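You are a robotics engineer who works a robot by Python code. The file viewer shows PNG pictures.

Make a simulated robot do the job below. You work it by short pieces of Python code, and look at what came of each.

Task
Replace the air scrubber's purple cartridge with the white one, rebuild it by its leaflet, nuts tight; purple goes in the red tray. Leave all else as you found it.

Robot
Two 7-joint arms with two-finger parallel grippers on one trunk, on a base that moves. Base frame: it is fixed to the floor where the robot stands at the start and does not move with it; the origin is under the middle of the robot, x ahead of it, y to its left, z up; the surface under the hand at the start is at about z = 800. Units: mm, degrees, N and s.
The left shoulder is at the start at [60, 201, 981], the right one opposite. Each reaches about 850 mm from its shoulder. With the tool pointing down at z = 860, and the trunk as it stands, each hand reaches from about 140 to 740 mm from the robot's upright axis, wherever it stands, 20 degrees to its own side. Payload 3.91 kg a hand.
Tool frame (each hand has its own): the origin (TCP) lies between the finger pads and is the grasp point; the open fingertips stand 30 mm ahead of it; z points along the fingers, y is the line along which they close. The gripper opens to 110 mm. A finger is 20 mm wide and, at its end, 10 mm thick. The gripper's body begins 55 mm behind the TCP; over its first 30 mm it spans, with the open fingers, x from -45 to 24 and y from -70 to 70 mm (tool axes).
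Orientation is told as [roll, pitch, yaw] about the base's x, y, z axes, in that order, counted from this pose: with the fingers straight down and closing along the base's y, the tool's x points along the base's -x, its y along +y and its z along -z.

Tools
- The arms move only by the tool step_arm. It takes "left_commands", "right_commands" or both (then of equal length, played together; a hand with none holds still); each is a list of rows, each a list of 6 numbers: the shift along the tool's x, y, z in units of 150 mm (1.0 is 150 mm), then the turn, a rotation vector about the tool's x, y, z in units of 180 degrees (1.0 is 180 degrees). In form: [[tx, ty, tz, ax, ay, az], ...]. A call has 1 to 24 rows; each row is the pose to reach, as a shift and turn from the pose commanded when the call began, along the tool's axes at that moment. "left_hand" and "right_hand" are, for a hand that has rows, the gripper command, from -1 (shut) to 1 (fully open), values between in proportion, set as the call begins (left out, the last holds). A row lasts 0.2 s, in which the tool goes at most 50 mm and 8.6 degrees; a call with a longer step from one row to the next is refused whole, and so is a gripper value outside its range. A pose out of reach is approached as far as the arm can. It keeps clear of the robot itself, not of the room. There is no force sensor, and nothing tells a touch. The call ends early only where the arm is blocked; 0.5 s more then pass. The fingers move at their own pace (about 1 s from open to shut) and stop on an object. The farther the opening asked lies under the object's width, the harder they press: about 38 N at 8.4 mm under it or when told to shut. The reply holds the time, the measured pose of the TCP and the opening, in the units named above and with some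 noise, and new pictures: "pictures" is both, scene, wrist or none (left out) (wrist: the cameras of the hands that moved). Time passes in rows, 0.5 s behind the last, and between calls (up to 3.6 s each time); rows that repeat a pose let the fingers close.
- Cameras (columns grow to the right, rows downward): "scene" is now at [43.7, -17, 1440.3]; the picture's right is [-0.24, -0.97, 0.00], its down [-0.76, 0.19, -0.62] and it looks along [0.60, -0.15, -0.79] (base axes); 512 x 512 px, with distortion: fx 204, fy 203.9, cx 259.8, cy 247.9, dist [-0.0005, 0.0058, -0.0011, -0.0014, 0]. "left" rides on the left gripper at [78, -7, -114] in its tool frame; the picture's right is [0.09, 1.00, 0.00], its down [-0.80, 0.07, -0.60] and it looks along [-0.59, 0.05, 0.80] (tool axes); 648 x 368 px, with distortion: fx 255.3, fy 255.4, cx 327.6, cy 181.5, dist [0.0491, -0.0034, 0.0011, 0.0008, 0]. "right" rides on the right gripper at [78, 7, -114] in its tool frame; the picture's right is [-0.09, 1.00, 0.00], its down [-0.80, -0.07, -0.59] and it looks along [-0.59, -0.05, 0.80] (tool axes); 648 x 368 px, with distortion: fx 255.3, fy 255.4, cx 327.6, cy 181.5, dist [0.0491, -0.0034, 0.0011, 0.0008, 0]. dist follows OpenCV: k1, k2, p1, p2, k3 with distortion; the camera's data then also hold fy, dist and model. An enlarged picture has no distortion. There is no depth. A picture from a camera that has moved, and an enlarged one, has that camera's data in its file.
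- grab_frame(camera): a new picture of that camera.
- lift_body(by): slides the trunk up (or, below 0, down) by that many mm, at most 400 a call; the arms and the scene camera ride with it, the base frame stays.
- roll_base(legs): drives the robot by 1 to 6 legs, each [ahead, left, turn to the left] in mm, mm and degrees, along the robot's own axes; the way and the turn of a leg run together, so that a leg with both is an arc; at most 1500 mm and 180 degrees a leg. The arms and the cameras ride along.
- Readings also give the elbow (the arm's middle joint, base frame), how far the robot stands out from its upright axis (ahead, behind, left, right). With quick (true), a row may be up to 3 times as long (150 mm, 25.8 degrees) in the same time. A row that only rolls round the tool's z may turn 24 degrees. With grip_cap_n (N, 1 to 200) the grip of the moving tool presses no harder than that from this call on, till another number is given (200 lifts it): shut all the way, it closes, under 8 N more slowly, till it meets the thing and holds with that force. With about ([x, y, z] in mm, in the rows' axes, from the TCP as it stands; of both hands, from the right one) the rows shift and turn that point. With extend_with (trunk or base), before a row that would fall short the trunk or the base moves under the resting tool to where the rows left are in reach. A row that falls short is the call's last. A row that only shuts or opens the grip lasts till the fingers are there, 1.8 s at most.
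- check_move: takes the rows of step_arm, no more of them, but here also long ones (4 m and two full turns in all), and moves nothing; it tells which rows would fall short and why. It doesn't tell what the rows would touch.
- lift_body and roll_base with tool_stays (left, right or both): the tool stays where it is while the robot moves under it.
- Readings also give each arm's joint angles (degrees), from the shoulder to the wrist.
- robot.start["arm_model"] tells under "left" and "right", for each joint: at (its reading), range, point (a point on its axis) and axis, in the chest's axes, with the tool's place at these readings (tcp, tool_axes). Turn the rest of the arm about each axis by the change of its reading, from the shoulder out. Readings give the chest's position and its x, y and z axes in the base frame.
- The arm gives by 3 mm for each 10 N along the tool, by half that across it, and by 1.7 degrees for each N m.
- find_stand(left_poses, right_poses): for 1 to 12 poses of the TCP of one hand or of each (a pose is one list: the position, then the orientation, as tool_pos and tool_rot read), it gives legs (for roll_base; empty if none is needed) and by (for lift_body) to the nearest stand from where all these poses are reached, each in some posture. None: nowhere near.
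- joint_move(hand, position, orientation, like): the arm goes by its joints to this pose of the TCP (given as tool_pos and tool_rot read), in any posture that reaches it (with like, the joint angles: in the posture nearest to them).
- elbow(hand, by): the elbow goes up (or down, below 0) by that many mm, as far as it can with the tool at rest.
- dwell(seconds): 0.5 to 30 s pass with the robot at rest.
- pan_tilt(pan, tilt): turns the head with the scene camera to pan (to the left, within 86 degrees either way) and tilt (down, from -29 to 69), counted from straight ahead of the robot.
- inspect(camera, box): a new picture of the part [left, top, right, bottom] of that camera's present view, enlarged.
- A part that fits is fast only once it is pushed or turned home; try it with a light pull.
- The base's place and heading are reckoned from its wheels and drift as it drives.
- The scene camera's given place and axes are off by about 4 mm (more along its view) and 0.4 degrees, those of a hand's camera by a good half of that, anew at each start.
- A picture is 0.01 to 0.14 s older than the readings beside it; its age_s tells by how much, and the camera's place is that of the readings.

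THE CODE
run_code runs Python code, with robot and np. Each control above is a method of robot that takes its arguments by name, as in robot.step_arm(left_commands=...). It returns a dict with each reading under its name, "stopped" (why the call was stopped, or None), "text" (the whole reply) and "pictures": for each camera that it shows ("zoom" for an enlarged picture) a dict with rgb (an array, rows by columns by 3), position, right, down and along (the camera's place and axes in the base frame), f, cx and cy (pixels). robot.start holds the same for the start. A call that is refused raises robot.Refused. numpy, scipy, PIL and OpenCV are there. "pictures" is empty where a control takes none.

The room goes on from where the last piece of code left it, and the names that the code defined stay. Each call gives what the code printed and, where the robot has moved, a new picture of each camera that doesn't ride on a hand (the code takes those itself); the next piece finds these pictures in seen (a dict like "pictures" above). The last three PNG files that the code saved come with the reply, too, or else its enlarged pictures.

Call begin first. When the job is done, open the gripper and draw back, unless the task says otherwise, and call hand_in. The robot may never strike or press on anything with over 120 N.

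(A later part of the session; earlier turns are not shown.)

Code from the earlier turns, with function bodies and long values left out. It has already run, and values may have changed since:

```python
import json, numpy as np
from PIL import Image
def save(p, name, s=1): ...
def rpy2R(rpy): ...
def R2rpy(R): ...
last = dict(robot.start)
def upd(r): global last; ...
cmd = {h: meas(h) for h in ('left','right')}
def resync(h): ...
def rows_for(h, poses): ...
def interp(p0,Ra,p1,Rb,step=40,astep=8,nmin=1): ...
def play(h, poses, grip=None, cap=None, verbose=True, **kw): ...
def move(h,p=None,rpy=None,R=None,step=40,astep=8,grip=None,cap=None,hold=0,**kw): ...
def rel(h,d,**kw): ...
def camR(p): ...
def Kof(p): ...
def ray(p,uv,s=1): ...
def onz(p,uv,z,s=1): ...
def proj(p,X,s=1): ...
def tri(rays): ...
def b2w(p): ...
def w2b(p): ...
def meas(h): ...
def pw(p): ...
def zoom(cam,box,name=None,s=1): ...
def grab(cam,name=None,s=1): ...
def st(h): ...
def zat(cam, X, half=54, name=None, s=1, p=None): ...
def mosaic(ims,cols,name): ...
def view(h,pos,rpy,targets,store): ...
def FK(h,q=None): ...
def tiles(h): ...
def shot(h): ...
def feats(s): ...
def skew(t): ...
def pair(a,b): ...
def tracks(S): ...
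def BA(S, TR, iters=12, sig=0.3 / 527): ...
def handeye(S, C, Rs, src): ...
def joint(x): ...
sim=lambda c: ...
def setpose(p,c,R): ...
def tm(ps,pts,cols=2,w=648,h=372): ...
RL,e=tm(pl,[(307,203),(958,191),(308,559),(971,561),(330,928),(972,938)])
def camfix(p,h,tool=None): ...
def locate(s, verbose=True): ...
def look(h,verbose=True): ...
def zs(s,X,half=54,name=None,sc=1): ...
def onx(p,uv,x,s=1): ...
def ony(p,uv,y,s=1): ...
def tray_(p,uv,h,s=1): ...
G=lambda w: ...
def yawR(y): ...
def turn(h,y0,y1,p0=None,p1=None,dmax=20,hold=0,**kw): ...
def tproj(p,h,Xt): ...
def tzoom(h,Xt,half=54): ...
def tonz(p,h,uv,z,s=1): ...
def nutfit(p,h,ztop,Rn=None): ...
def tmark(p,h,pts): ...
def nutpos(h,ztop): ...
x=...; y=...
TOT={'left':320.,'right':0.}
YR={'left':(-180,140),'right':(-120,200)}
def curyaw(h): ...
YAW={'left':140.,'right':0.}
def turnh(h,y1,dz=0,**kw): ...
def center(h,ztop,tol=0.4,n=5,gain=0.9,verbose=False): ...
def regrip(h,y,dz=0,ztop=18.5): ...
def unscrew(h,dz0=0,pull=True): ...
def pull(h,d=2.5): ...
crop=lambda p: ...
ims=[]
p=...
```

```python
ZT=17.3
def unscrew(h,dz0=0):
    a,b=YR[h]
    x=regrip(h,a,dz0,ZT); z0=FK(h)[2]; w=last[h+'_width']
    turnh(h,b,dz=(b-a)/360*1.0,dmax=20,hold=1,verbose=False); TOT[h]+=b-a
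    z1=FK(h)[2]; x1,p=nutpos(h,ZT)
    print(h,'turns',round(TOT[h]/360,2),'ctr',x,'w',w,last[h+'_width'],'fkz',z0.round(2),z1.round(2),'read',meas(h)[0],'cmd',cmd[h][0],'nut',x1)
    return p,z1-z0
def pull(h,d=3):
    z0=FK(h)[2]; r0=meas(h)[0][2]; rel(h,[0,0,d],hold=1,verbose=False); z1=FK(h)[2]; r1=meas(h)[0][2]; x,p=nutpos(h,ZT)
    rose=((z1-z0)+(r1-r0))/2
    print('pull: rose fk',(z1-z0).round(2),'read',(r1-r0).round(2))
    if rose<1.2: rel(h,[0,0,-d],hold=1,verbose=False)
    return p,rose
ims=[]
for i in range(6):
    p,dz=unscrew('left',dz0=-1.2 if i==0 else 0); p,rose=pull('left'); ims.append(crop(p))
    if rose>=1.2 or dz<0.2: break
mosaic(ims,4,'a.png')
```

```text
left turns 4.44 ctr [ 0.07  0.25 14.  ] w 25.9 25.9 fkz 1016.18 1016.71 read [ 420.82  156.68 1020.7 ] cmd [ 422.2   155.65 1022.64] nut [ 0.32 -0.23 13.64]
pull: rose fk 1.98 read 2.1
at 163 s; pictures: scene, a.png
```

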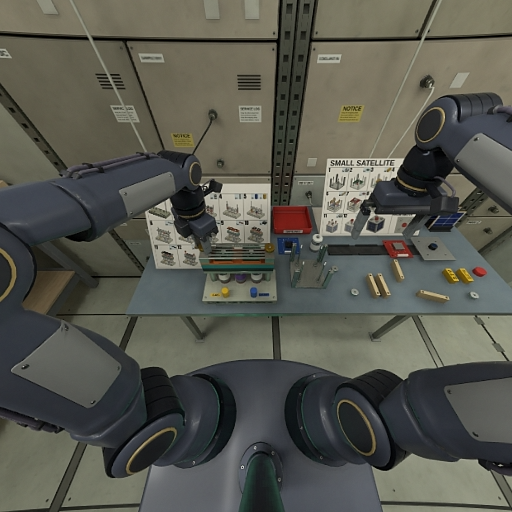

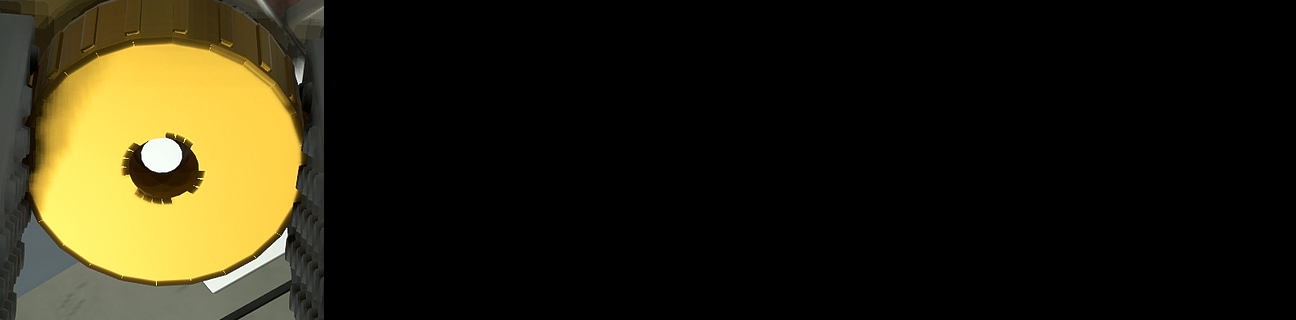

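```python
rel('left',[0,0,6],step=3,hold=1); x,p=nutpos('left',ZT); print(x)
rel('left',[0,0,14],step=4,hold=1); x,p=nutpos('left',ZT); print(x); ims=[p['rgb']]
rel('left',[0,0,30],hold=1); x,p=nutpos('left',ZT); print(x); ims.append(p['rgb'])
turnh('left',0,dmax=20)
s=look('left'); ims.append(zs(s,RL)['rgb'])
move('left',[365,350,1070]); move('left',[365,350,880],hold=2)
s=look('left'); ims.append(s['full']['rgb']); x,p=nutpos('left',ZT); print(x)
mosaic(ims,2,'a.png')
```

```text
left t 164.3 pos [ 422.2  156.6 1028.7] rpy [  0.1  -0.1 139.9] w 25.9 err [-0.   0.9 -2.9] [-0.   0.1 -0.1] q [-45.5, 17.7, -32.8, 94.4, -10.3, 75.7, 156.5]
[ 0.33 -0.19 13.67]
left t 165.4 pos [ 421.5  157.6 1043.4] rpy [  0.1   0.  139.9] w 25.9 err [-0.7  2.  -2.2] [-0.1  0.1 -0.1] q [-46.0, 16.9, -32.7, 92.6, -10.6, 78.3, 156.6]
[ 0.37 -0.2  13.69]
left t 166.2 pos [ 420.1  156.5 1074.7] rpy [  0.1   0.  139.9] w 25.9 err [-2.1  0.9 -0.9] [-0.1  0.1 -0.1] q [-47.1, 16.1, -32.3, 88.1, -10.8, 83.8, 157.0]
[ 0.36 -0.21 13.7 ]
left t 168.1 pos [ 420.9  156.2 1072.7] rpy [-0.1  0.2  0. ] w 25.9 err [-1.3  0.5 -2.9] [-0.1  0.2  0. ] q [-31.1, 14.4, -11.9, 88.1, -16.0, 84.8, 21.9]
left vis tcp [ 420.72  156.93 1073.14] rpy [-0.03  0.05  0.13] | read [ 420.91  156.18 1072.7 ] | cmd [ 422.2   155.65 1075.64] in 129 sd [0.1  0.1  0.07]
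left t 170.5 pos [ 362.2  349.6 1068.4] rpy [-0.1  0.1  0.2] w 25.9 err [-2.8 -0.4 -1.6] [-0.1  0.1  0.2] q [-15.4, -0.9, -22.9, 93.7, -20.3, 84.8, -5.9]
left t 172.1 pos [363.4 349.2 879. ] rpy [-0.1  0.   0.2] w 25.9 err [-1.6 -0.8 -1. ] [-0.1 -0.   0.2] q [-8.1, 14.1, -31.2, 114.5, -15.5, 46.8, -11.6]
left vis tcp [364.37 349.86 878.72] rpy [-0.07 -0.04  0.26] | read [363.4  349.25 879.  ] | cmd [365. 350. 880.] in 1 sd [0.52 0.77 0.74]
[ 0.47 -0.25 13.74]
at 172 s; pictures: scene, a.png
```

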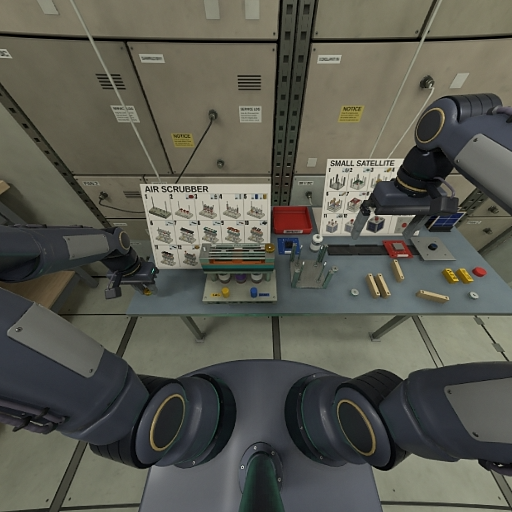

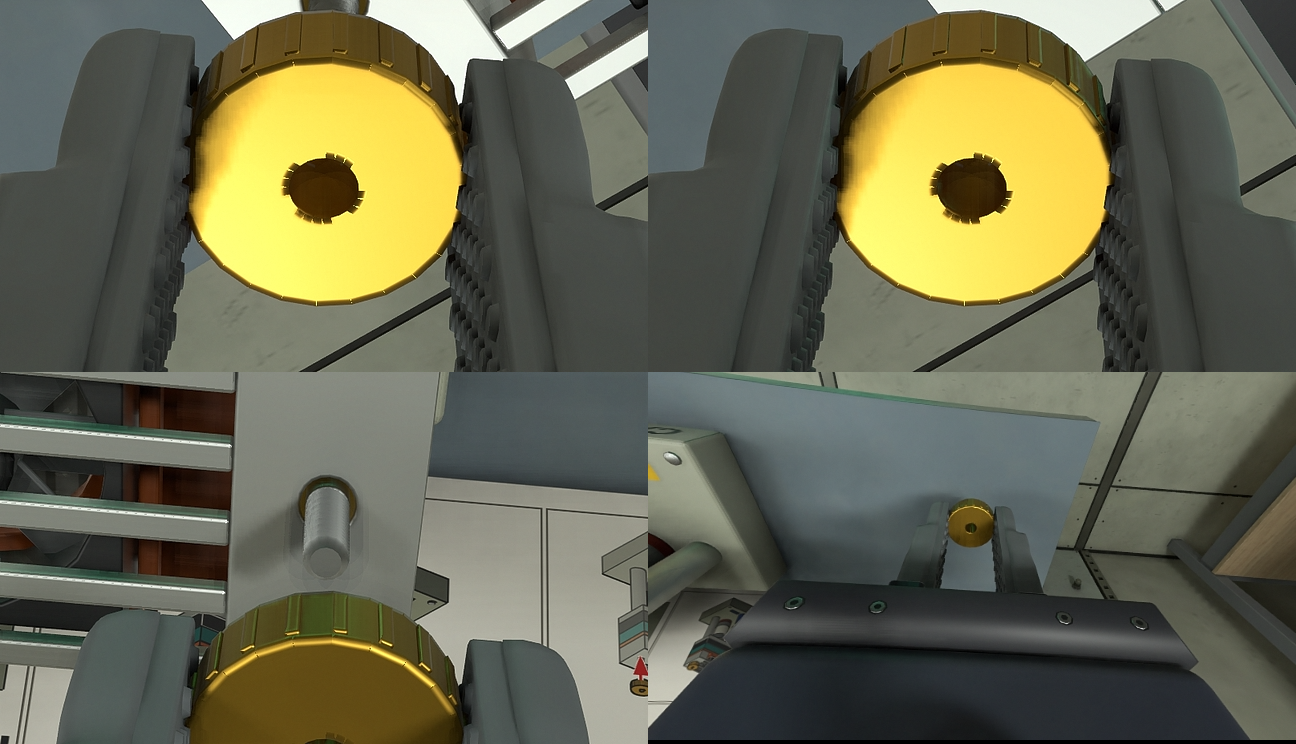

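```python
def descend(h,zmin,step=1.5,lag=1.6,verbose=True):
    # step down until the arm lags behind its command by 'lag' mm
    b=None
    while cmd[h][0][2]>zmin:
        e=((FK(h)[2]+meas(h)[0][2])/2-cmd[h][0][2])
        if b is None: b=e
        b=min(b,e+0.3)
        if verbose: print('  z cmd %.1f read %.1f fk %.1f lag %.1f'%(cmd[h][0][2],meas(h)[0][2],FK(h)[2],e-b))
        if e-b>lag: return True
        rel(h,[0,0,-step],verbose=False)
    return False
move('left',[365,350,845],step=20,hold=1); move('left',[365,350,839],hold=1)
print(descend('left',826))
x,p=nutpos('left',ZT); print(x); save(p,'a.png')
```

```text
left t 172.8 pos [364.4 350.1 842.1] rpy [-0.1  0.2  0.3] w 25.9 err [-0.6  0.1 -2.9] [-0.1  0.2  0.3] q [-4.7, 19.1, -30.7, 116.3, -13.6, 39.6, -13.7]
left t 173.4 pos [364.8 351.3 837.2] rpy [-0.1  0.1  0.2] w 25.9 err [-0.2  1.3 -1.8] [-0.1  0.1  0.2] q [-4.1, 20.1, -30.5, 116.4, -13.2, 38.5, -14.1]
  z cmd 839.0 read 837.2 fk 832.1 lag 0.0
  z cmd 837.5 read 836.8 fk 831.6 lag 1.0
  z cmd 836.0 read 833.6 fk 829.1 lag -0.3
  z cmd 834.5 read 832.7 fk 827.7 lag 0.1
  z cmd 833.0 read 832.3 fk 827.4 lag 1.2
  z cmd 831.5 read 832.3 fk 827.3 lag 2.7
True
[ 0.47 -0.24 13.76]
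at 176 s; pictures: scene, a.png
```

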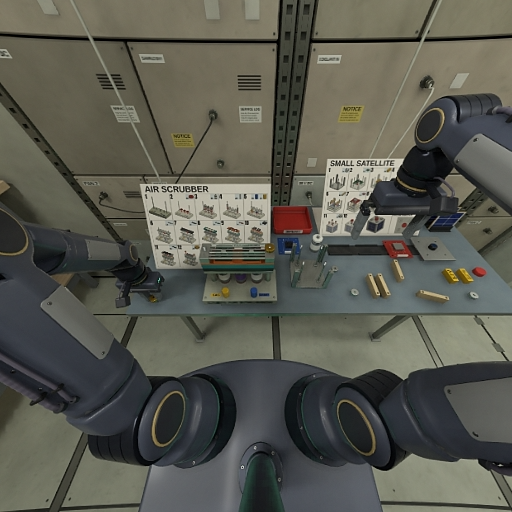

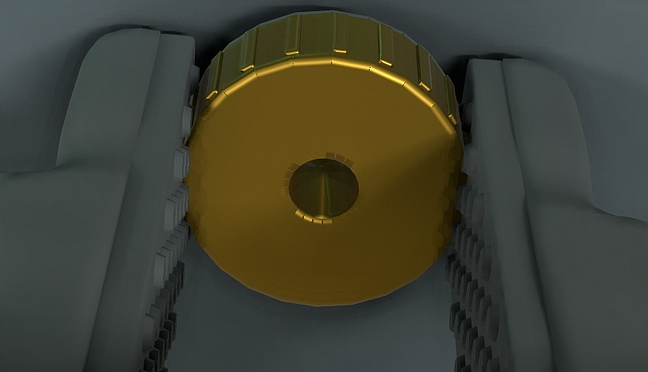

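```python
move('left',[365,350,833.7],hold=1)
move('left',grip=G(50),hold=3); x,p=nutpos('left',ZT); print(x); NUT1=cmd['left'][0].copy()
move('left',[365,350,900],step=15); save(grab('left'),'a.png')
move('left',[380,330,1080]); move('left',[421.7,-28,1080],hold=1)
move('left',[421.7,-28,1050],hold=2); s=look('left')
turnh('left',-90,hold=1); s=look('left'); turnh('left',-185,hold=1); print(last['text'])
```

```text
left t 176.3 pos [364.6 350.9 832.3] rpy [-0.1  0.   0.2] w 25.9 err [-0.4  0.9 -1.4] [-0.1 -0.   0.2] q [-3.5, 20.8, -30.3, 116.5, -12.9, 37.6, -14.4]
left t 177.9 pos [363.9 349.8 831.1] rpy [ 0.   0.1 -0.1] w 49.7 err [-1.1 -0.2 -2.6] [ 0.   0.1 -0.1] q [-3.5, 20.8, -30.3, 116.6, -13.0, 37.5, -14.6]
[ 0.43 -0.32 14.11]
left t 179.5 pos [363.8 348.7 898. ] rpy [ 0.   0.1 -0.1] w 49.7 err [-1.2 -1.3 -2. ] [ 0.   0.1 -0.1] q [-9.3, 11.3, -30.6, 113.3, -16.8, 51.0, -10.6]
left t 180.9 pos [ 379.5  331.7 1079. ] rpy [ 0.   0.  -0.1] w 49.7 err [-0.5  1.7 -1. ] [ 0.   0.  -0.1] q [-18.8, 1.5, -23.1, 90.9, -19.4, 86.3, -3.3]
left t 184.3 pos [ 419.7  -25.8 1077.9] rpy [ 0.   0.1 -0.1] w 49.7 err [-2.   2.2 -2.1] [ 0.   0.1 -0.1] q [-45.7, 31.8, -6.9, 74.1, -11.7, 87.3, 41.2]
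left t 185.0 pos [ 419.2  -25.8 1047.2] rpy [ 0.1  0.1 -0.1] w 49.7 err [-2.5  2.2 -2.8] [ 0.1  0.1 -0.1] q [-45.0, 32.2, -7.1, 79.1, -11.9, 81.9, 41.5]
left vis tcp [ 418.49  -25.84 1046.75] rpy [ 0.06  0.19 -0.05] | read [ 419.22  -25.85 1047.2 ] | cmd [ 421.7  -28.  1050. ] in 59 sd [0.14 0.11 0.08]
left t 186.7 pos [ 420.7  -26.1 1048.7] rpy [  0.    0.  -90.1] w 49.7 err [-1.   1.9 -1.3] [ 0.   0.  -0.1] q [-32.9, 32.7, 11.6, 78.4, -20.8, 84.1, -41.7]
left vis tcp [ 421.24  -27.28 1048.09] rpy [ -0.     0.12 -90.  ] | read [ 420.72  -26.13 1048.7 ] | cmd [ 421.7  -28.  1050. ] in 86 sd [0.12 0.11 0.1 ]
left t 188.3 pos [ 420.5  -25.6 1048.5] rpy [ -0.1  -0.3 174.8] w 49.7 err [-1.2  2.4 -1.5] [ 0.1  0.3 -0.2] q [-20.8, 35.5, 31.0, 78.3, -30.2, 87.7, -130.0]
clock: 188.3
left_tool_pos: [485.1, -158.2, 1048.5]
left_tool_rot: [-0.1, -0.3, 153.6]
left_width: 49.7
left_joint angles: [-20.8, 35.5, 31.0, 78.3, -30.2, 87.7, -130.0]
left_elbow: [410.5, 145.8, 1262.6]
right_tool_pos: [352.3, -380.0, 1118.0]
right_tool_rot: [-0.1, -0.1, -21.4]
right_width: 110.3
right_joint angles: [-16.5, 1.2, -8.9, 87.5, -19.9, 93.7, 6.8]
right_elbow: [50.7, -301.0, 1300.5]
left joints allow a turn about the tool's z of: [50.0, -360.0]
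trunk travel left (down, up): [-425.0, 165.0]
robot x, y, heading: [102.1, 17.8, -21.0]
stands out: [525.0, 287.0, 305.0, 381.0]
chest position: [103.0, 16.1, 985.1]
chest axes: [[0.9324, -0.3614, -0.0016], [0.3614, 0.9324, 0.0007], [0.0012, -0.0012, 1.0]]
head pan, tilt: [-0.1, 50.0]
at 188 s; pictures: scene, a.png
```

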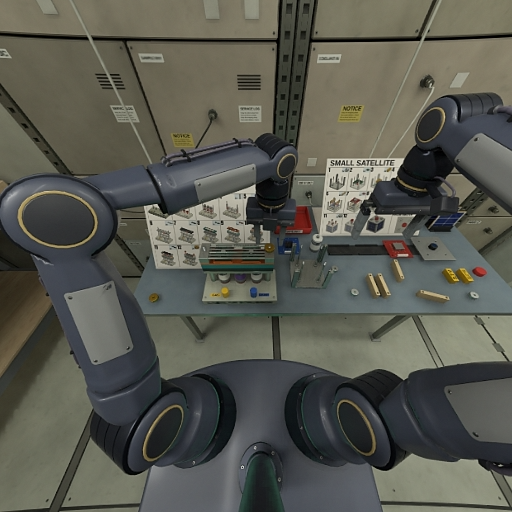

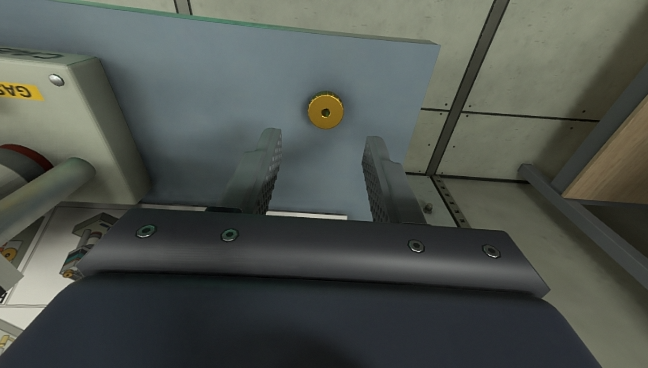

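```python
YR['left']=(-200,115)
turnh('left',-200,hold=1)
move('left',[422.3,-29.5,1030],hold=1); print(nutpos('left',29.5)[0])
rel('left',[0,0,-10.5],hold=1)
x,p=center('left',18.5,verbose=True); ims=[p['rgb']]
for y1 in (-140,-80,-20,40,115):
    turnh('left',y1,hold=1); x,p=nutpos('left',18.5); print(x,cmd['left'][1][:2,:2]@x[:2],FK('left')); ims.append(p['rgb'])
mosaic([i[::2,::2] for i in ims],3,'a.png')
```

```text
left t 189.3 pos [ 420.6  -26.  1048.7] rpy [  0.1   0.  160. ] w 49.7 err [-1.1  2.  -1.3] [-0.1  0.   0. ] q [-19.0, 36.1, 34.1, 78.4, -31.8, 88.1, -143.8]
left t 190.1 pos [ 422.2  -28.8 1028.9] rpy [  0.1   0.  160. ] w 49.7 err [-0.1  0.7 -1.1] [-0.1  0.   0. ] q [-18.5, 37.0, 33.6, 80.9, -32.4, 85.0, -142.9]
[-1.43 -1.28 14.04]
left t 190.7 pos [ 421.3  -28.8 1018.4] rpy [  0.1   0.  160. ] w 49.7 err [-1.   0.7 -1.1] [-0.1  0.   0. ] q [-18.1, 37.2, 33.4, 82.4, -32.7, 83.4, -142.5]
nut in tool [ 0.4  -1.57 13.9 ] read [ 421.32  -28.79 1018.4 ] fk [ 421.73  -29.83 1014.34]
nut in tool [-1.36  0.59 13.96] read [ 422.07  -27.11 1018.1 ] fk [ 423.65  -28.93 1014.13]
nut in tool [ 0.37 -0.37 13.92] read [ 422.04  -27.33 1018.1 ] fk [ 421.93  -29.19 1014.35]
nut in tool [ 0.51 -0.21 13.94] read [ 422.03  -27.01 1017.8 ] fk [ 421.87  -28.47 1013.69]
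nut in tool [-0.09  0.92 13.91] read [ 422.56  -26.16 1017.8 ] fk [ 422.98  -27.83 1014.38]
left t 194.9 pos [ 422.3  -27.9 1017.7] rpy [   0.    -0.2 -139.7] w 49.7 err [-0.1  1.  -1.8] [-0.1  0.2  0.3] q [-25.4, 34.9, 21.1, 82.4, -26.2, 80.6, -87.2]
[-0.69 -0.13 13.91] [-0.62 -0.34] [ 422.89  -28.62 1013.75]
left t 195.9 pos [ 422.4  -27.5 1017.4] rpy [ -0.2  -0.2 -79.9] w 49.7 err [ 0.1  1.4 -2.1] [-0.2  0.2  0.1] q [-33.2, 33.6, 9.0, 82.5, -20.1, 78.5, -32.1]
[-1.06 -0.75 13.97] [-0.55 -1.17] [ 423.09  -28.31 1013.95]
left t 197.0 pos [ 423.4  -26.2 1018.6] rpy [ -0.2   0.  -19.9] w 49.7 err [ 1.1  2.7 -0.9] [-0.2  0.1  0.1] q [-41.4, 33.4, -3.3, 82.3, -14.0, 77.3, 23.2]
[ 0.83 -0.64 13.93] [-1.   -0.32] [ 423.25  -28.39 1014.94]
left t 197.9 pos [ 422.4  -27.7 1016.6] rpy [ 0.1  0.2 39.9] w 49.7 err [ 0.1  1.2 -2.9] [-0.1  0.2 -0.1] q [-51.0, 34.5, -17.8, 82.4, -6.3, 76.3, 77.3]
[-1.17 -0.35 14.03] [1.12 0.48] [ 421.95  -29.5  1013.68]
left t 199.2 pos [ 422.   -27.6 1018.6] rpy [  0.1   0.2 115. ] w 49.7 err [-0.3  1.4 -0.9] [-0.2  0.  -0. ] q [-61.4, 37.3, -34.6, 82.5, 3.3, 75.9, 144.6]
[-0.45 -0.23 13.76] [0.02 0.51] [ 422.38  -28.75 1014.53]
at 199 s; pictures: scene, a.png
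```

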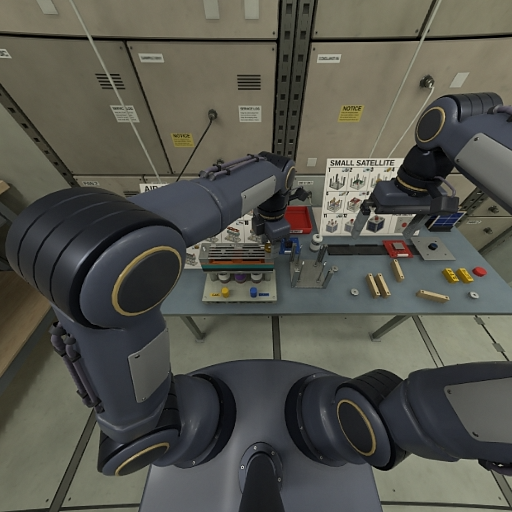

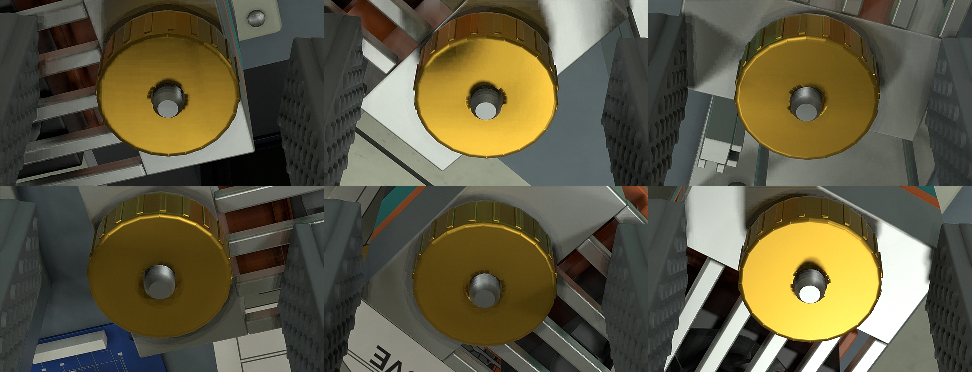

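```python
def regrip(h,y,dz=0,ztop=18.5):
    move(h,grip=G(42),hold=2,verbose=False)
    turnh(h,y,dz=dz,dmax=23,hold=1,verbose=False)
    x,p=center(h,ztop,tol=0.7,n=4,gain=0.4)
    move(h,grip=-1,hold=3,verbose=False)
    return x
TOT['left']=0; ims=[]; 
rel('left',[-0.2,-0.2,0])
for i in range(7):
    ZT=18.3 if i<2 else 17.3
    p,dz=unscrew('left',dz0=-0.8 if i==0 else (-1.0 if i==2 else 0))
    rose=0
    if i>=3: p,rose=pull('left')
    ims.append(crop(p))
    if rose>=1.2: break
mosaic(ims,4,'a.png')
```

```text
left t 199.7 pos [ 420.6  -27.9 1017.3] rpy [  0.2   0.1 114.7] w 49.7 err [-1.5  1.2 -2.2] [-0.2  0.1 -0.3] q [-61.4, 37.3, -34.5, 82.6, 3.3, 75.8, 144.6]
left turns 0.88 ctr [-0.17 -0.64 13.97] w 26.0 26.0 fkz 1012.99 1013.58 read [ 421.3   -27.08 1018.  ] cmd [ 422.14  -29.1  1019.58] nut [-0.53 -0.24 13.82]
left turns 1.75 ctr [ 0.01 -0.64 14.  ] w 26.4 26.3 fkz 1012.74 1014.14 read [ 421.6   -25.35 1017.7 ] cmd [ 421.74  -28.14 1020.45] nut [-0.45 -0.25 13.88]
left turns 2.62 ctr [ 0.44 -0.46 13.95] w 27.1 27.1 fkz 1013.54 1016.74 read [ 422.53  -26.92 1019.2 ] cmd [ 422.04  -27.83 1020.33] nut [ 0.4  -0.26 13.8 ]
left turns 3.5 ctr [ 0.31 -0.03 13.98] w 27.2 26.6 fkz 1015.83 1015.7 read [ 419.99  -26.73 1018.9 ] cmd [ 422.04  -27.83 1021.2 ] nut [-0.16 -0.23 13.94]
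pull: rose fk 0.21 read 0.1
left turns 4.38 ctr [ 0.26 -0.4  14.  ] w 25.8 25.9 fkz 1015.62 1016.79 read [ 421.17  -26.17 1020.6 ] cmd [ 422.04  -27.83 1022.08] nut [-0.17 -0.22 13.94]
pull: rose fk 3.91 read 3.3
at 253 s; pictures: scene, a.png
```

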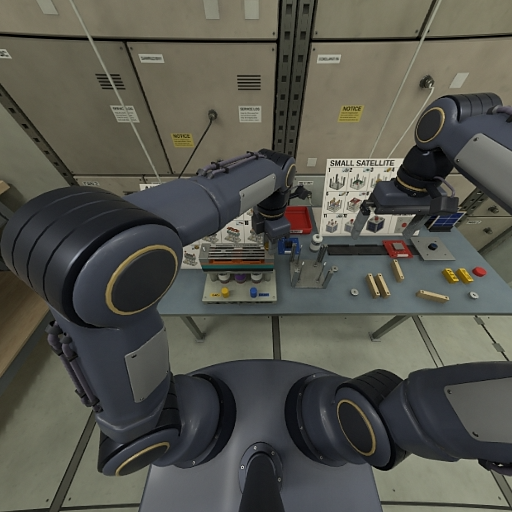

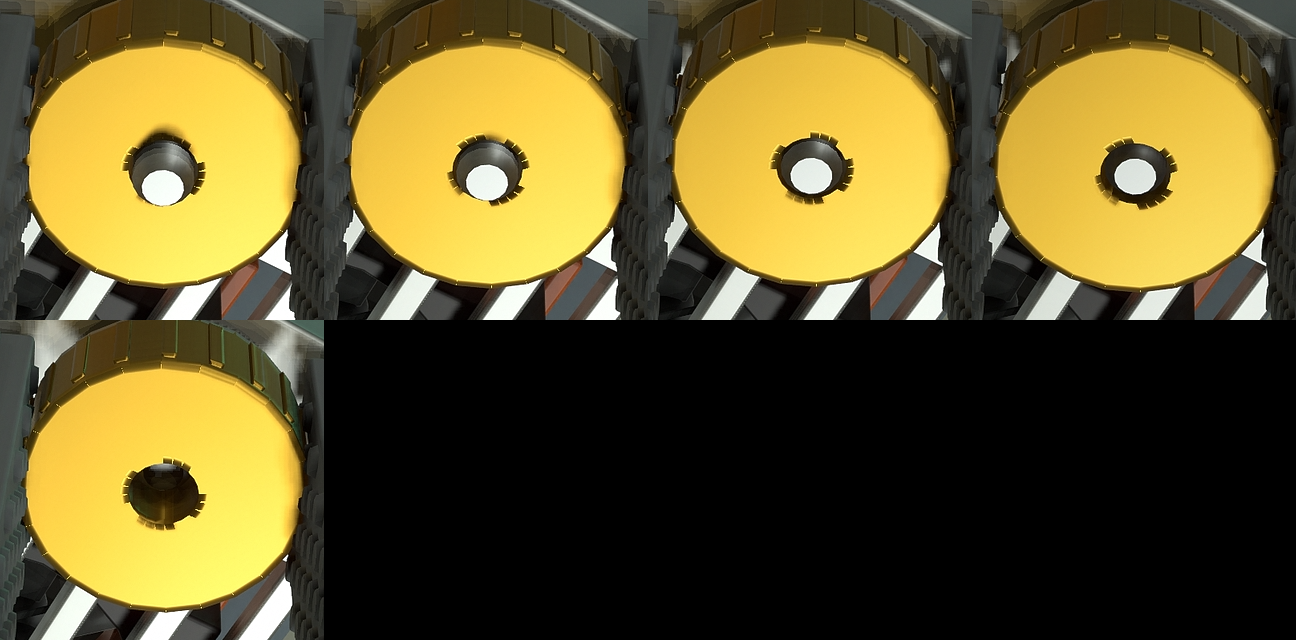

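```python
rel('left',[0,0,6],step=3,hold=1,verbose=False)
rel('left',[0,0,14],step=4,hold=1,verbose=False)
rel('left',[0,0,35],hold=1); x,p=nutpos('left',ZT); print(x,last['left_width']); ims=[p['rgb']]
turnh('left',0,dmax=20)
move('left',[400,150,1085]); move('left',[365,285,1070]); move('left',[365,285,870]); move('left',[365,285,838],step=15,hold=1)
print(descend('left',828))
rel('left',[0,0,2],hold=1)
move('left',grip=G(50),hold=3); x,p=nutpos('left',ZT); print(x); NUT2=cmd['left'][0].copy(); ims.append(p['rgb'])
move('left',[365,285,900],step=15); ims.append(grab('left')['rgb'])
move('left',[380,270,1080])
mosaic(ims,2,'a.png')
```

```text
left t 255.8 pos [ 420.1  -27.  1079.6] rpy [  0.1  -0.1 115. ] w 25.9 err [-1.9  0.8 -0.5] [0.  0.1 0. ] q [-61.7, 35.3, -33.8, 73.8, 1.8, 86.5, 146.0]
[-0.18 -0.16 13.89] 25.9
left t 257.4 pos [ 421.   -27.4 1076.4] rpy [-0.  -0.1  0. ] w 25.9 err [-1.   0.4 -3.7] [-0.  -0.1  0. ] q [-46.4, 32.0, -8.3, 74.1, -11.2, 86.9, 40.7]
left t 259.5 pos [ 398.2  150.7 1084.1] rpy [ 0.1 -0.1  0.2] w 25.9 err [-1.8  0.7 -0.9] [ 0.1 -0.1  0.2] q [-35.4, 11.3, -13.3, 90.7, -16.0, 86.1, 24.6]
left t 260.9 pos [ 364.7  287.2 1065.4] rpy [0.1 0.  0.2] w 25.9 err [-0.3  2.2 -4.6] [0.1 0.  0.2] q [-24.6, -1.1, -20.9, 98.3, -20.5, 84.3, 6.2]
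left t 262.4 pos [363.1 283.4 865.4] rpy [ 0.1 -0.1  0.2] w 25.9 err [-1.9 -1.6 -4.6] [ 0.1 -0.1  0.2] q [-16.3, 16.2, -29.1, 120.2, -17.5, 42.7, 1.2]
left t 263.6 pos [364.3 285.3 834.9] rpy [ 0.1 -0.1  0.2] w 25.9 err [-0.7  0.3 -3.1] [ 0.1 -0.1  0.2] q [-13.3, 21.0, -28.6, 121.3, -16.2, 36.3, -0.4]
  z cmd 838.0 read 834.9 fk 830.8 lag 0.0
  z cmd 836.5 read 834.1 fk 830.5 lag 0.9
  z cmd 835.0 read 831.8 fk 829.0 lag 0.5
  z cmd 833.5 read 831.4 fk 827.4 lag 1.0
  z cmd 832.0 read 831.2 fk 826.8 lag 2.1
True
left t 266.3 pos [364.1 284.4 831.5] rpy [ 0.1 -0.1  0.2] w 25.9 err [-0.9 -0.6 -2.5] [ 0.1 -0.1  0.2] q [-12.9, 21.4, -28.6, 121.4, -16.1, 35.8, -0.6]
left t 267.9 pos [363.9 284.3 831.3] rpy [0.1 0.  0.2] w 49.6 err [-1.1 -0.7 -2.7] [0.1 0.  0.2] q [-12.9, 21.4, -28.6, 121.4, -16.1, 35.8, -0.6]
[ 0.85 -0.22 14.1 ]
left t 269.3 pos [362.4 285.8 898.7] rpy [ 0.1 -0.1  0.2] w 49.6 err [-2.6  0.8 -1.3] [ 0.1 -0.1  0.2] q [-18.4, 11.4, -28.5, 117.9, -18.8, 50.0, 2.6]
left t 270.9 pos [ 380.9  271.7 1077.8] rpy [0.  0.  0.2] w 49.6 err [ 0.9  1.7 -2.2] [0.  0.  0.2] q [-26.9, 2.1, -21.1, 94.2, -19.2, 86.0, 7.6]
at 271 s; pictures: scene, a.png
```

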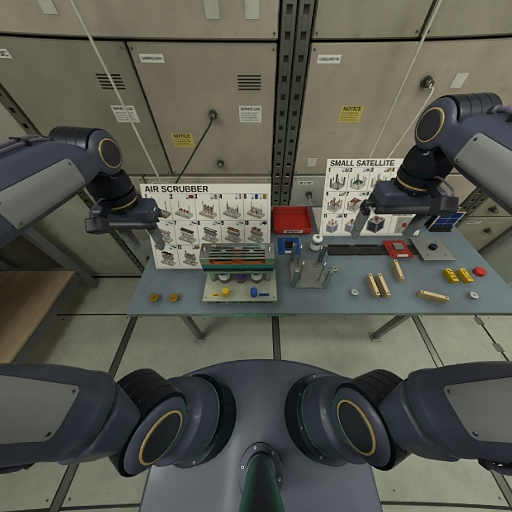

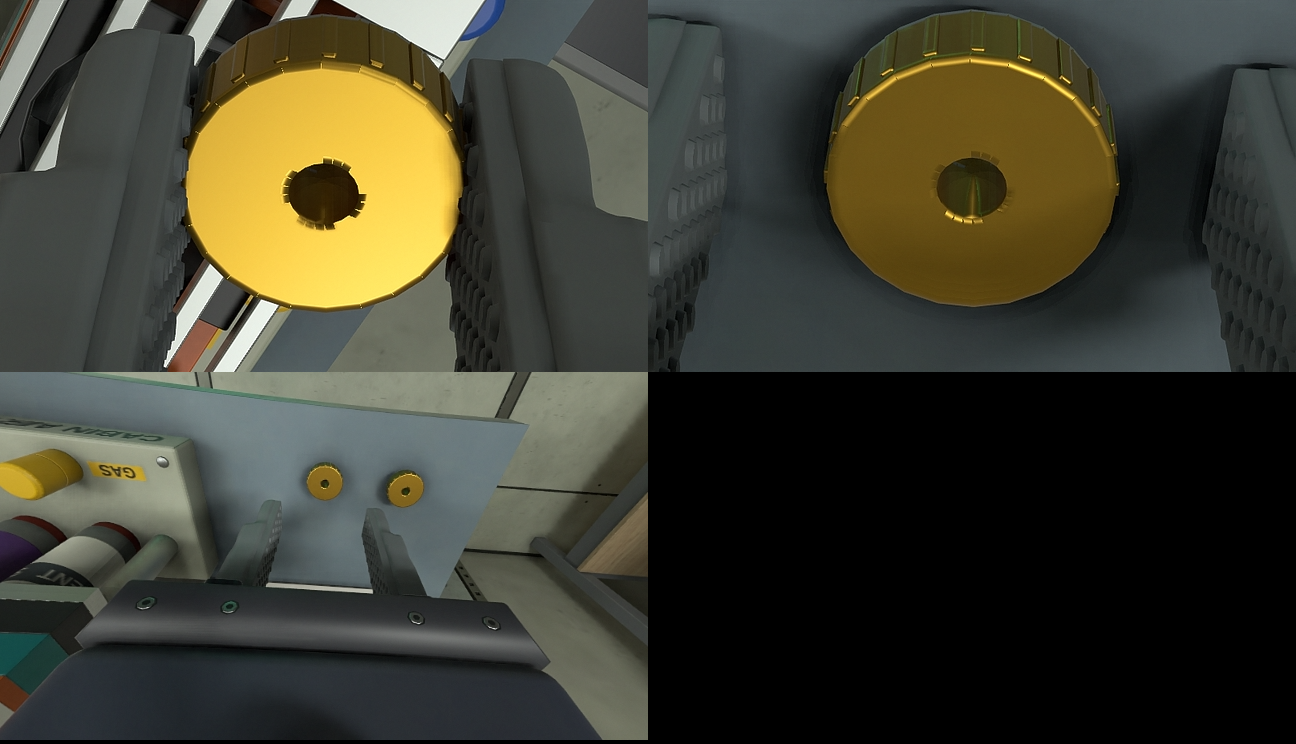

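```python
move('left',[423,100,1085],grip=G(84)); turnh('left',-90,dmax=20); move('left',[423,62.5,1050],hold=2)
s=look('left')
OBS=(np.array([350,-150,1000.]),rpy2R([0,-60,60]))
mid=(np.array([340,-220,1080.]),rpy2R([0,-30,30]))
print(robot.check_move(right_commands=rows_for('right',[mid,OBS]))['text'])
```

```text
left t 272.4 pos [ 420.7  100.8 1082.8] rpy [-0.1  0.1 -0.1] w 83.9 err [-2.3  0.8 -2.2] [-0.1  0.1 -0.1] q [-39.5, 19.0, -14.4, 84.4, -13.3, 86.1, 27.4]
left t 274.0 pos [ 422.6  100.6 1083.5] rpy [ -0.1  -0.3 -89.9] w 83.9 err [-0.4  0.6 -1.5] [-0.3  0.1  0.1] q [-28.5, 18.6, 0.2, 84.2, -17.4, 87.2, -58.9]
left t 275.2 pos [ 420.2   62.3 1048.4] rpy [ -0.2  -0.2 -90. ] w 83.9 err [-2.8 -0.2 -1.6] [-0.2  0.2 -0. ] q [-30.7, 22.8, 1.3, 87.2, -17.4, 81.4, -53.8]
left vis tcp [ 421.35   61.55 1048.46] rpy [ -0.09  -0.11 -90.06] | read [ 420.22   62.28 1048.4 ] | cmd [ 423.    62.5 1050. ] in 99 sd [0.3  0.27 0.16]
every row is in reach
at 275 s; pictures: scene, 481_zoom.png, 482_zoom.png
```

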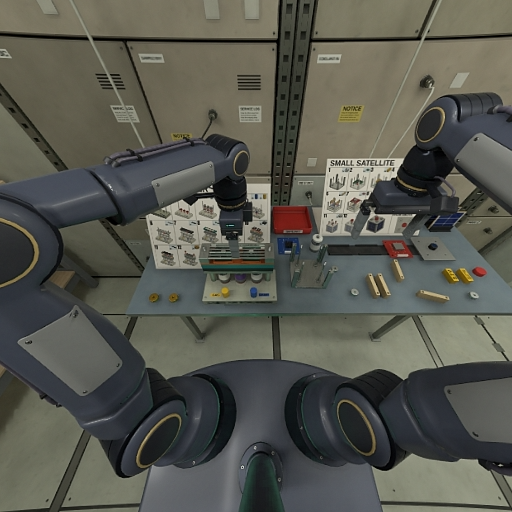

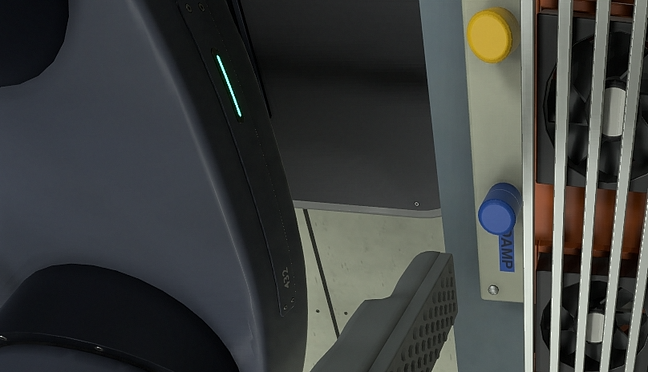

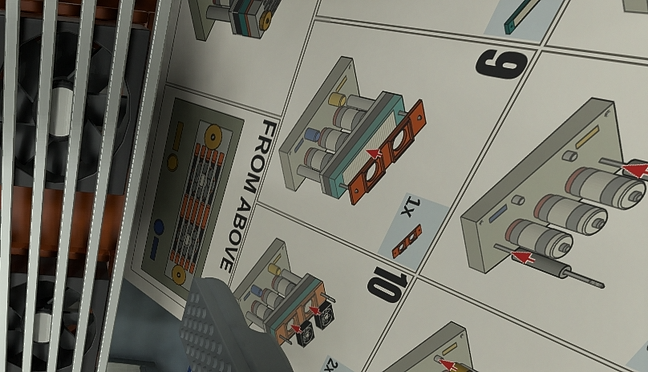

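```python
for P_,rp in (([587,-226,880],[0,0,0]),([587,-226,880],[0,0,-90]),([720,-142,885],[0,0,0]),([700,-142,885],[0,0,0]),([422,64,910],[0,0,90]),([422,64,910],[0,0,-90])):
    print(P_,rp,robot.check_move(right_commands=rows_for('right',[(np.array(P_,float),rpy2R(rp))]))['text'])
move('right',[520,-200,1080],[0,0,0]); move('right',[540,-200,1010],[0,0,0],hold=2)
sW1=look('right'); W1=zs(sW1,[587,-226,850],70); save(sW1['full'],'a.png',1.6)
move('right',[575,-160,1010],[0,0,0],hold=2)
sW2=look('right'); W2=zs(sW2,[587,-226,850],70)
mosaic([W1['rgb'],W2['rgb'],sW2['full']['rgb']],2,'b.png')
```

```text
[587, -226, 880] [0, 0, 0] every row is in reach
[587, -226, 880] [0, 0, -90] every row is in reach
[720, -142, 885] [0, 0, 0] right hand would fall short: row 1 (row 1: joint 4 at its end (1 is at the shoulder); short by 25.0 mm and 0.0 degrees; no clear posture reaches the last pose from here; it does with the base 100.0 mm ahead and 0.0 to the left; it does with the tool turned by [12.0, -27.0, 0.0] degrees about the base axes; with extend_with the robot looks for a place from which the rows are in reach)
[700, -142, 885] [0, 0, 0] every row is in reach
[422, 64, 910] [0, 0, 90] right hand would fall short: row 1 (row 1: the arm would meet the other arm; short by 108.0 mm and 24.0 degrees; no clear posture reaches the last pose from here; it does with the base 100.0 mm ahead and 0.0 to the left; it does with the tool turned by [-27.0, -12.0, 0.0] degrees about the base axes; with extend_with the robot looks for a place from which the rows are in reach)
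[422, 64, 910] [0, 0, -90] right hand would fall short: row 1 (row 1: the arm would meet the other arm; short by 108.0 mm and 24.0 degrees; no clear posture reaches the last pose from here; it does with the base 100.0 mm ahead and 0.0 to the left; it does with the tool turned by [27.0, 12.0, 0.0] degrees about the base axes; with extend_with the robot looks for a place from which the rows are in reach)
right t 276.6 pos [ 517.4 -199.5 1080.2] rpy [-0.1  0.  -0.2] w 110.3 err [-2.6  0.5  0.2] [-0.1  0.  -0.2] q [-17.3, 27.9, -7.0, 65.2, -16.6, 90.8, 11.5]
right t 277.5 pos [ 538.1 -197.8 1010.1] rpy [-0.1 -0.1 -0.2] w 110.3 err [-1.9  2.2  0.1] [-0.1 -0.1 -0.2] q [-14.3, 32.3, -7.4, 70.9, -16.3, 80.1, 11.3]
right vis tcp [ 539.02 -198.68 1009.76] rpy [-0.14  0.   -0.17] | read [ 538.14 -197.78 1010.1 ] | cmd [ 540. -200. 1010.] in 33 sd [0.28 0.32 0.17]
right t 278.4 pos [ 574.8 -157.1 1010.2] rpy [-0.1 -0.1 -0.1] w 110.3 err [-0.2  2.9  0.2] [-0.1 -0.1 -0.1] q [-16.7, 40.4, -6.7, 60.0, -15.6, 83.9, 13.8]
right vis tcp [ 573.99 -158.17 1009.68] rpy [-0.14 -0.02 -0.22] | read [ 574.8  -157.07 1010.2 ] | cmd [ 575. -160. 1010.] in 31 sd [0.24 0.22 0.15]
at 278 s; pictures: scene, a.png, b.png
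```

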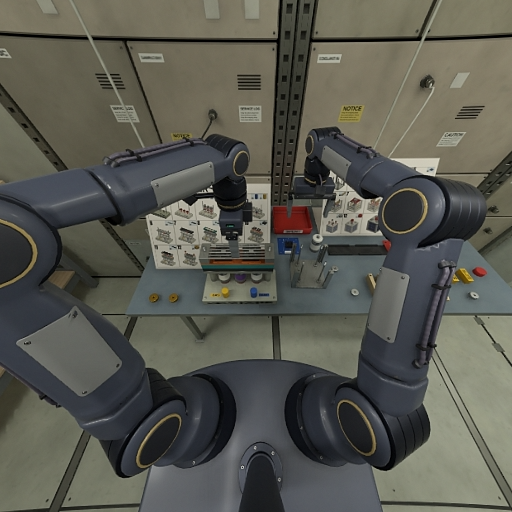

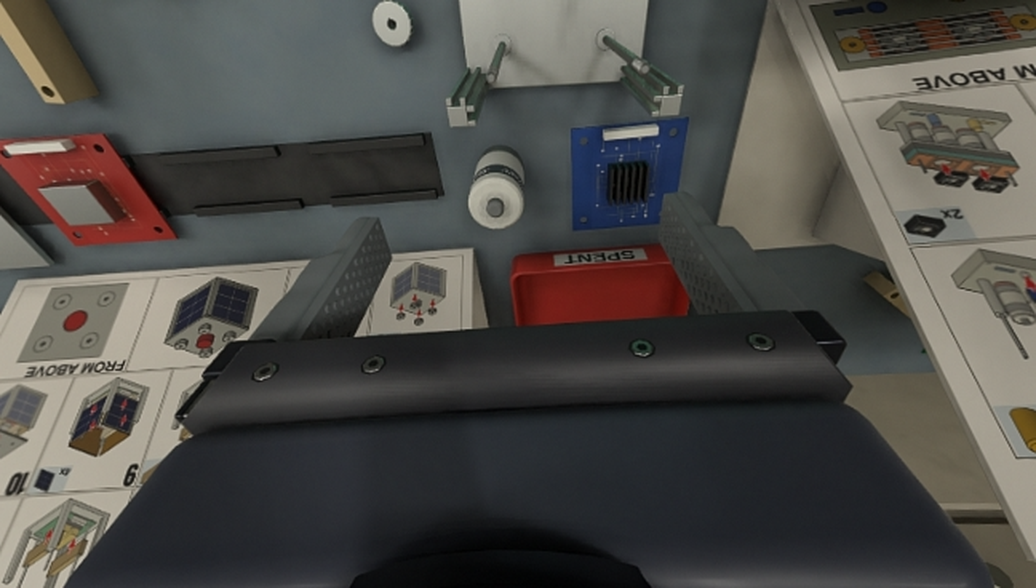

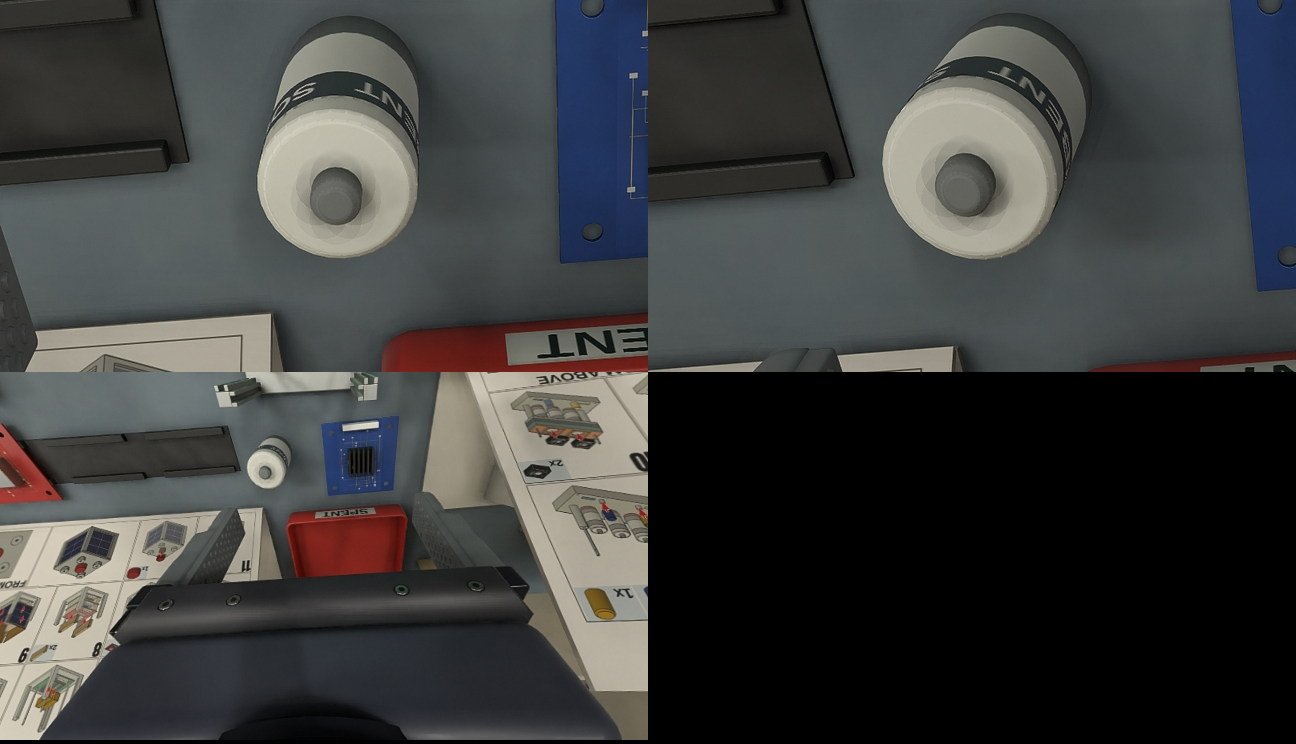

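```python
WN,e=tri([ray(W1,(336,203)),ray(W2,(314,190))]); print('nub top',WN,e)
for z in (870,872,874): print(z,onz(W1,(258,184),z),onz(W1,(418,184),z),onz(W1,(338,258),z))
f1=sW1['fullc']; f2=sW2['fullc']
print('tray rim FR',tri([ray(f1,(513,272),1.6),ray(f2,(288,527-372))]))
for uv in [(288,155),(405,143),(345,148)]: print(onz(f2,uv,830),onz(f2,uv,835))
print('sat leaflet corner',onz(f1,(473,248),800,1.6))
print('sat post',tri([ray(f1,(458,116),1.6),ray(f2,(227,399-372))]),tri([ray(f1,(670,104),1.6),ray(f2,(370,393-372))]))
move('right',[480,-200,1080],[0,0,0])
move('right',mid[0],R=mid[1]); move('right',OBS[0],R=OBS[1],hold=2)
sO=look('right'); save(sO['full'],'a.png',1.6)
```

```text
nub top [ 577.48 -220.53  878.53] [0.16, 0.16]
870 [ 575.22 -239.24  870.  ] [ 578.55 -201.91  870.  ] [ 596.18 -223.12  870.  ]
872 [ 574.33 -238.86  872.  ] [ 577.63 -201.82  872.  ] [ 595.13 -222.86  872.  ]
874 [ 573.43 -238.47  874.  ] [ 576.71 -201.73  874.  ] [ 594.07 -222.6   874.  ]
tray rim FR (array([ 674.6 , -222.46,  812.76]), [2.67, 2.67])
[ 667.33 -219.98  830.  ] [ 664.43 -218.8   835.  ]
[663.22 -64.89 830.  ] [660.39 -66.31 835.  ]
[ 663.45 -142.79  830.  ] [ 660.62 -142.91  835.  ]
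sat leaflet corner [ 650.35 -256.44  800.  ]
sat post (array([ 513.54, -231.31,  893.09]), [0.8, 0.8]) (array([ 518.37, -119.91,  895.37]), [0.18, 0.18])
right t 279.6 pos [ 477.9 -199.4 1080.4] rpy [-0.  -0.2  0. ] w 110.3 err [-2.1  0.6  0.4] [ 0.  -0.2  0. ] q [-19.2, 20.7, -7.1, 75.9, -17.2, 87.7, 13.9]
right t 281.9 pos [ 339.4 -218.6 1077. ] rpy [  0.1 -30.3  29.9] w 110.3 err [-0.6  1.4 -3. ] [ 0.2 -0.2 -0. ] q [-20.5, -20.8, -8.4, 117.9, -13.6, 58.4, -17.8]
right t 284.4 pos [ 349.1 -146.8  997.8] rpy [ -0.2 -60.1  60.1] w 110.3 err [-0.9  3.2 -2.2] [ 0.  -0.1 -0.1] q [-67.5, -24.8, -67.8, 134.8, 23.6, 29.9, -87.4]
right vis tcp [ 348.09 -147.46  997.71] rpy [ -0.21 -60.05  60.13] | read [ 349.11 -146.79  997.8 ] | cmd [ 350. -150. 1000.] in 24 sd [0.66 0.62 0.63]
at 284 s; pictures: scene, a.png
```

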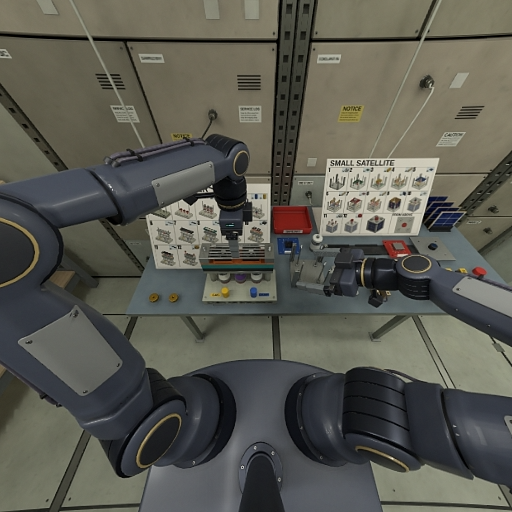

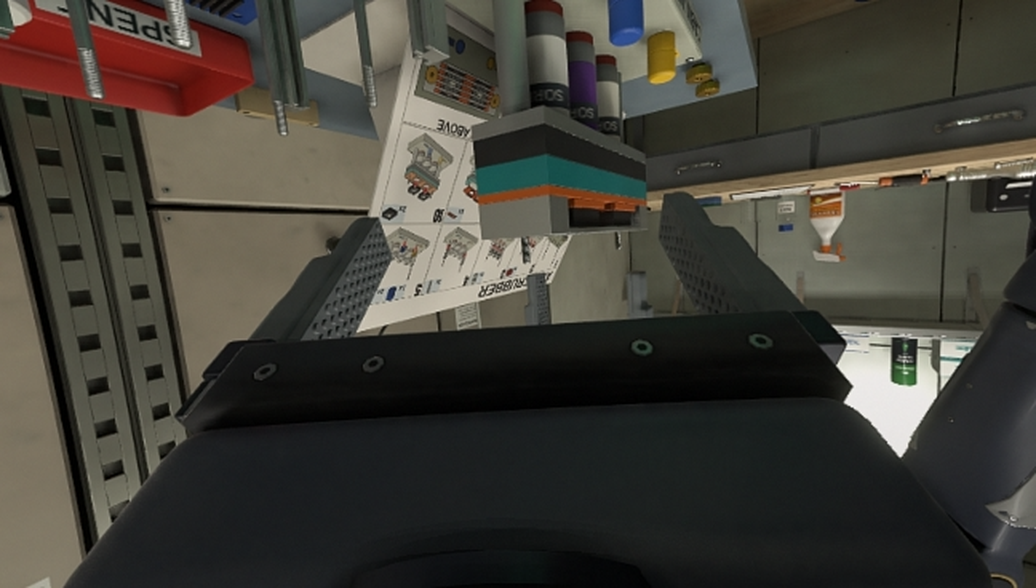

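```python
def side(name=None,X=(410,30,955),half=100,sc=1.6):
    f=camfix(grab('right'),'right'); p=zat('right',X,half,p=f); camfix(p,'right')
    if name: Image.fromarray(p['rgb'][::-1,::-1]).resize((int(648*sc),int(372*sc)),Image.LANCZOS).save(name)
    return p
move('left',[423,63.5,1000],step=20,hold=1); s=look('left')
move('left',[423,63.5,960],step=20,hold=1); s=look('left')
move('left',[423,63.5,943],step=10,hold=1); s=look('left'); save(s['full'],'a.png',1.5)
side('b.png')
```

```text
left t 285.4 pos [423.2  63.3 997. ] rpy [ -0.2  -0.2 -89.9] w 83.9 err [ 0.2 -0.2 -3. ] [-0.2  0.2  0.1] q [-28.9, 24.8, 0.7, 93.7, -18.3, 72.6, -53.3]
left vis tcp [422.63  62.77 997.14] rpy [ -0.13  -0.09 -90.03] | read [423.24  63.34 997.  ] | cmd [ 423.    63.5 1000. ] in 62 sd [0.34 0.29 0.16]
left t 286.5 pos [421.5  63.3 959.4] rpy [ -0.2  -0.2 -90. ] w 83.9 err [-1.5 -0.2 -0.6] [-0.2  0.2 -0. ] q [-27.5, 27.0, 0.1, 98.1, -19.3, 65.7, -52.7]
left vis tcp [422.29  63.51 957.64] rpy [ -0.11  -0.12 -90.07] | read [421.53  63.32 959.4 ] | cmd [423.   63.5 960. ] in 43 sd [0.36 0.29 0.2 ]
left t 287.2 pos [421.8  64.  940.6] rpy [ -0.2  -0.2 -89.9] w 83.9 err [-1.2  0.5 -2.4] [-0.2  0.2  0.1] q [-28.4, 28.2, -2.1, 99.8, -18.9, 62.6, -53.2]
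left vis tcp [422.38  63.9  940.16] rpy [ -0.12  -0.14 -89.99] | read [421.81  63.97 940.6 ] | cmd [423.   63.5 943. ] in 39 sd [0.35 0.31 0.23]
at 287 s; pictures: scene, a.png, b.png
```

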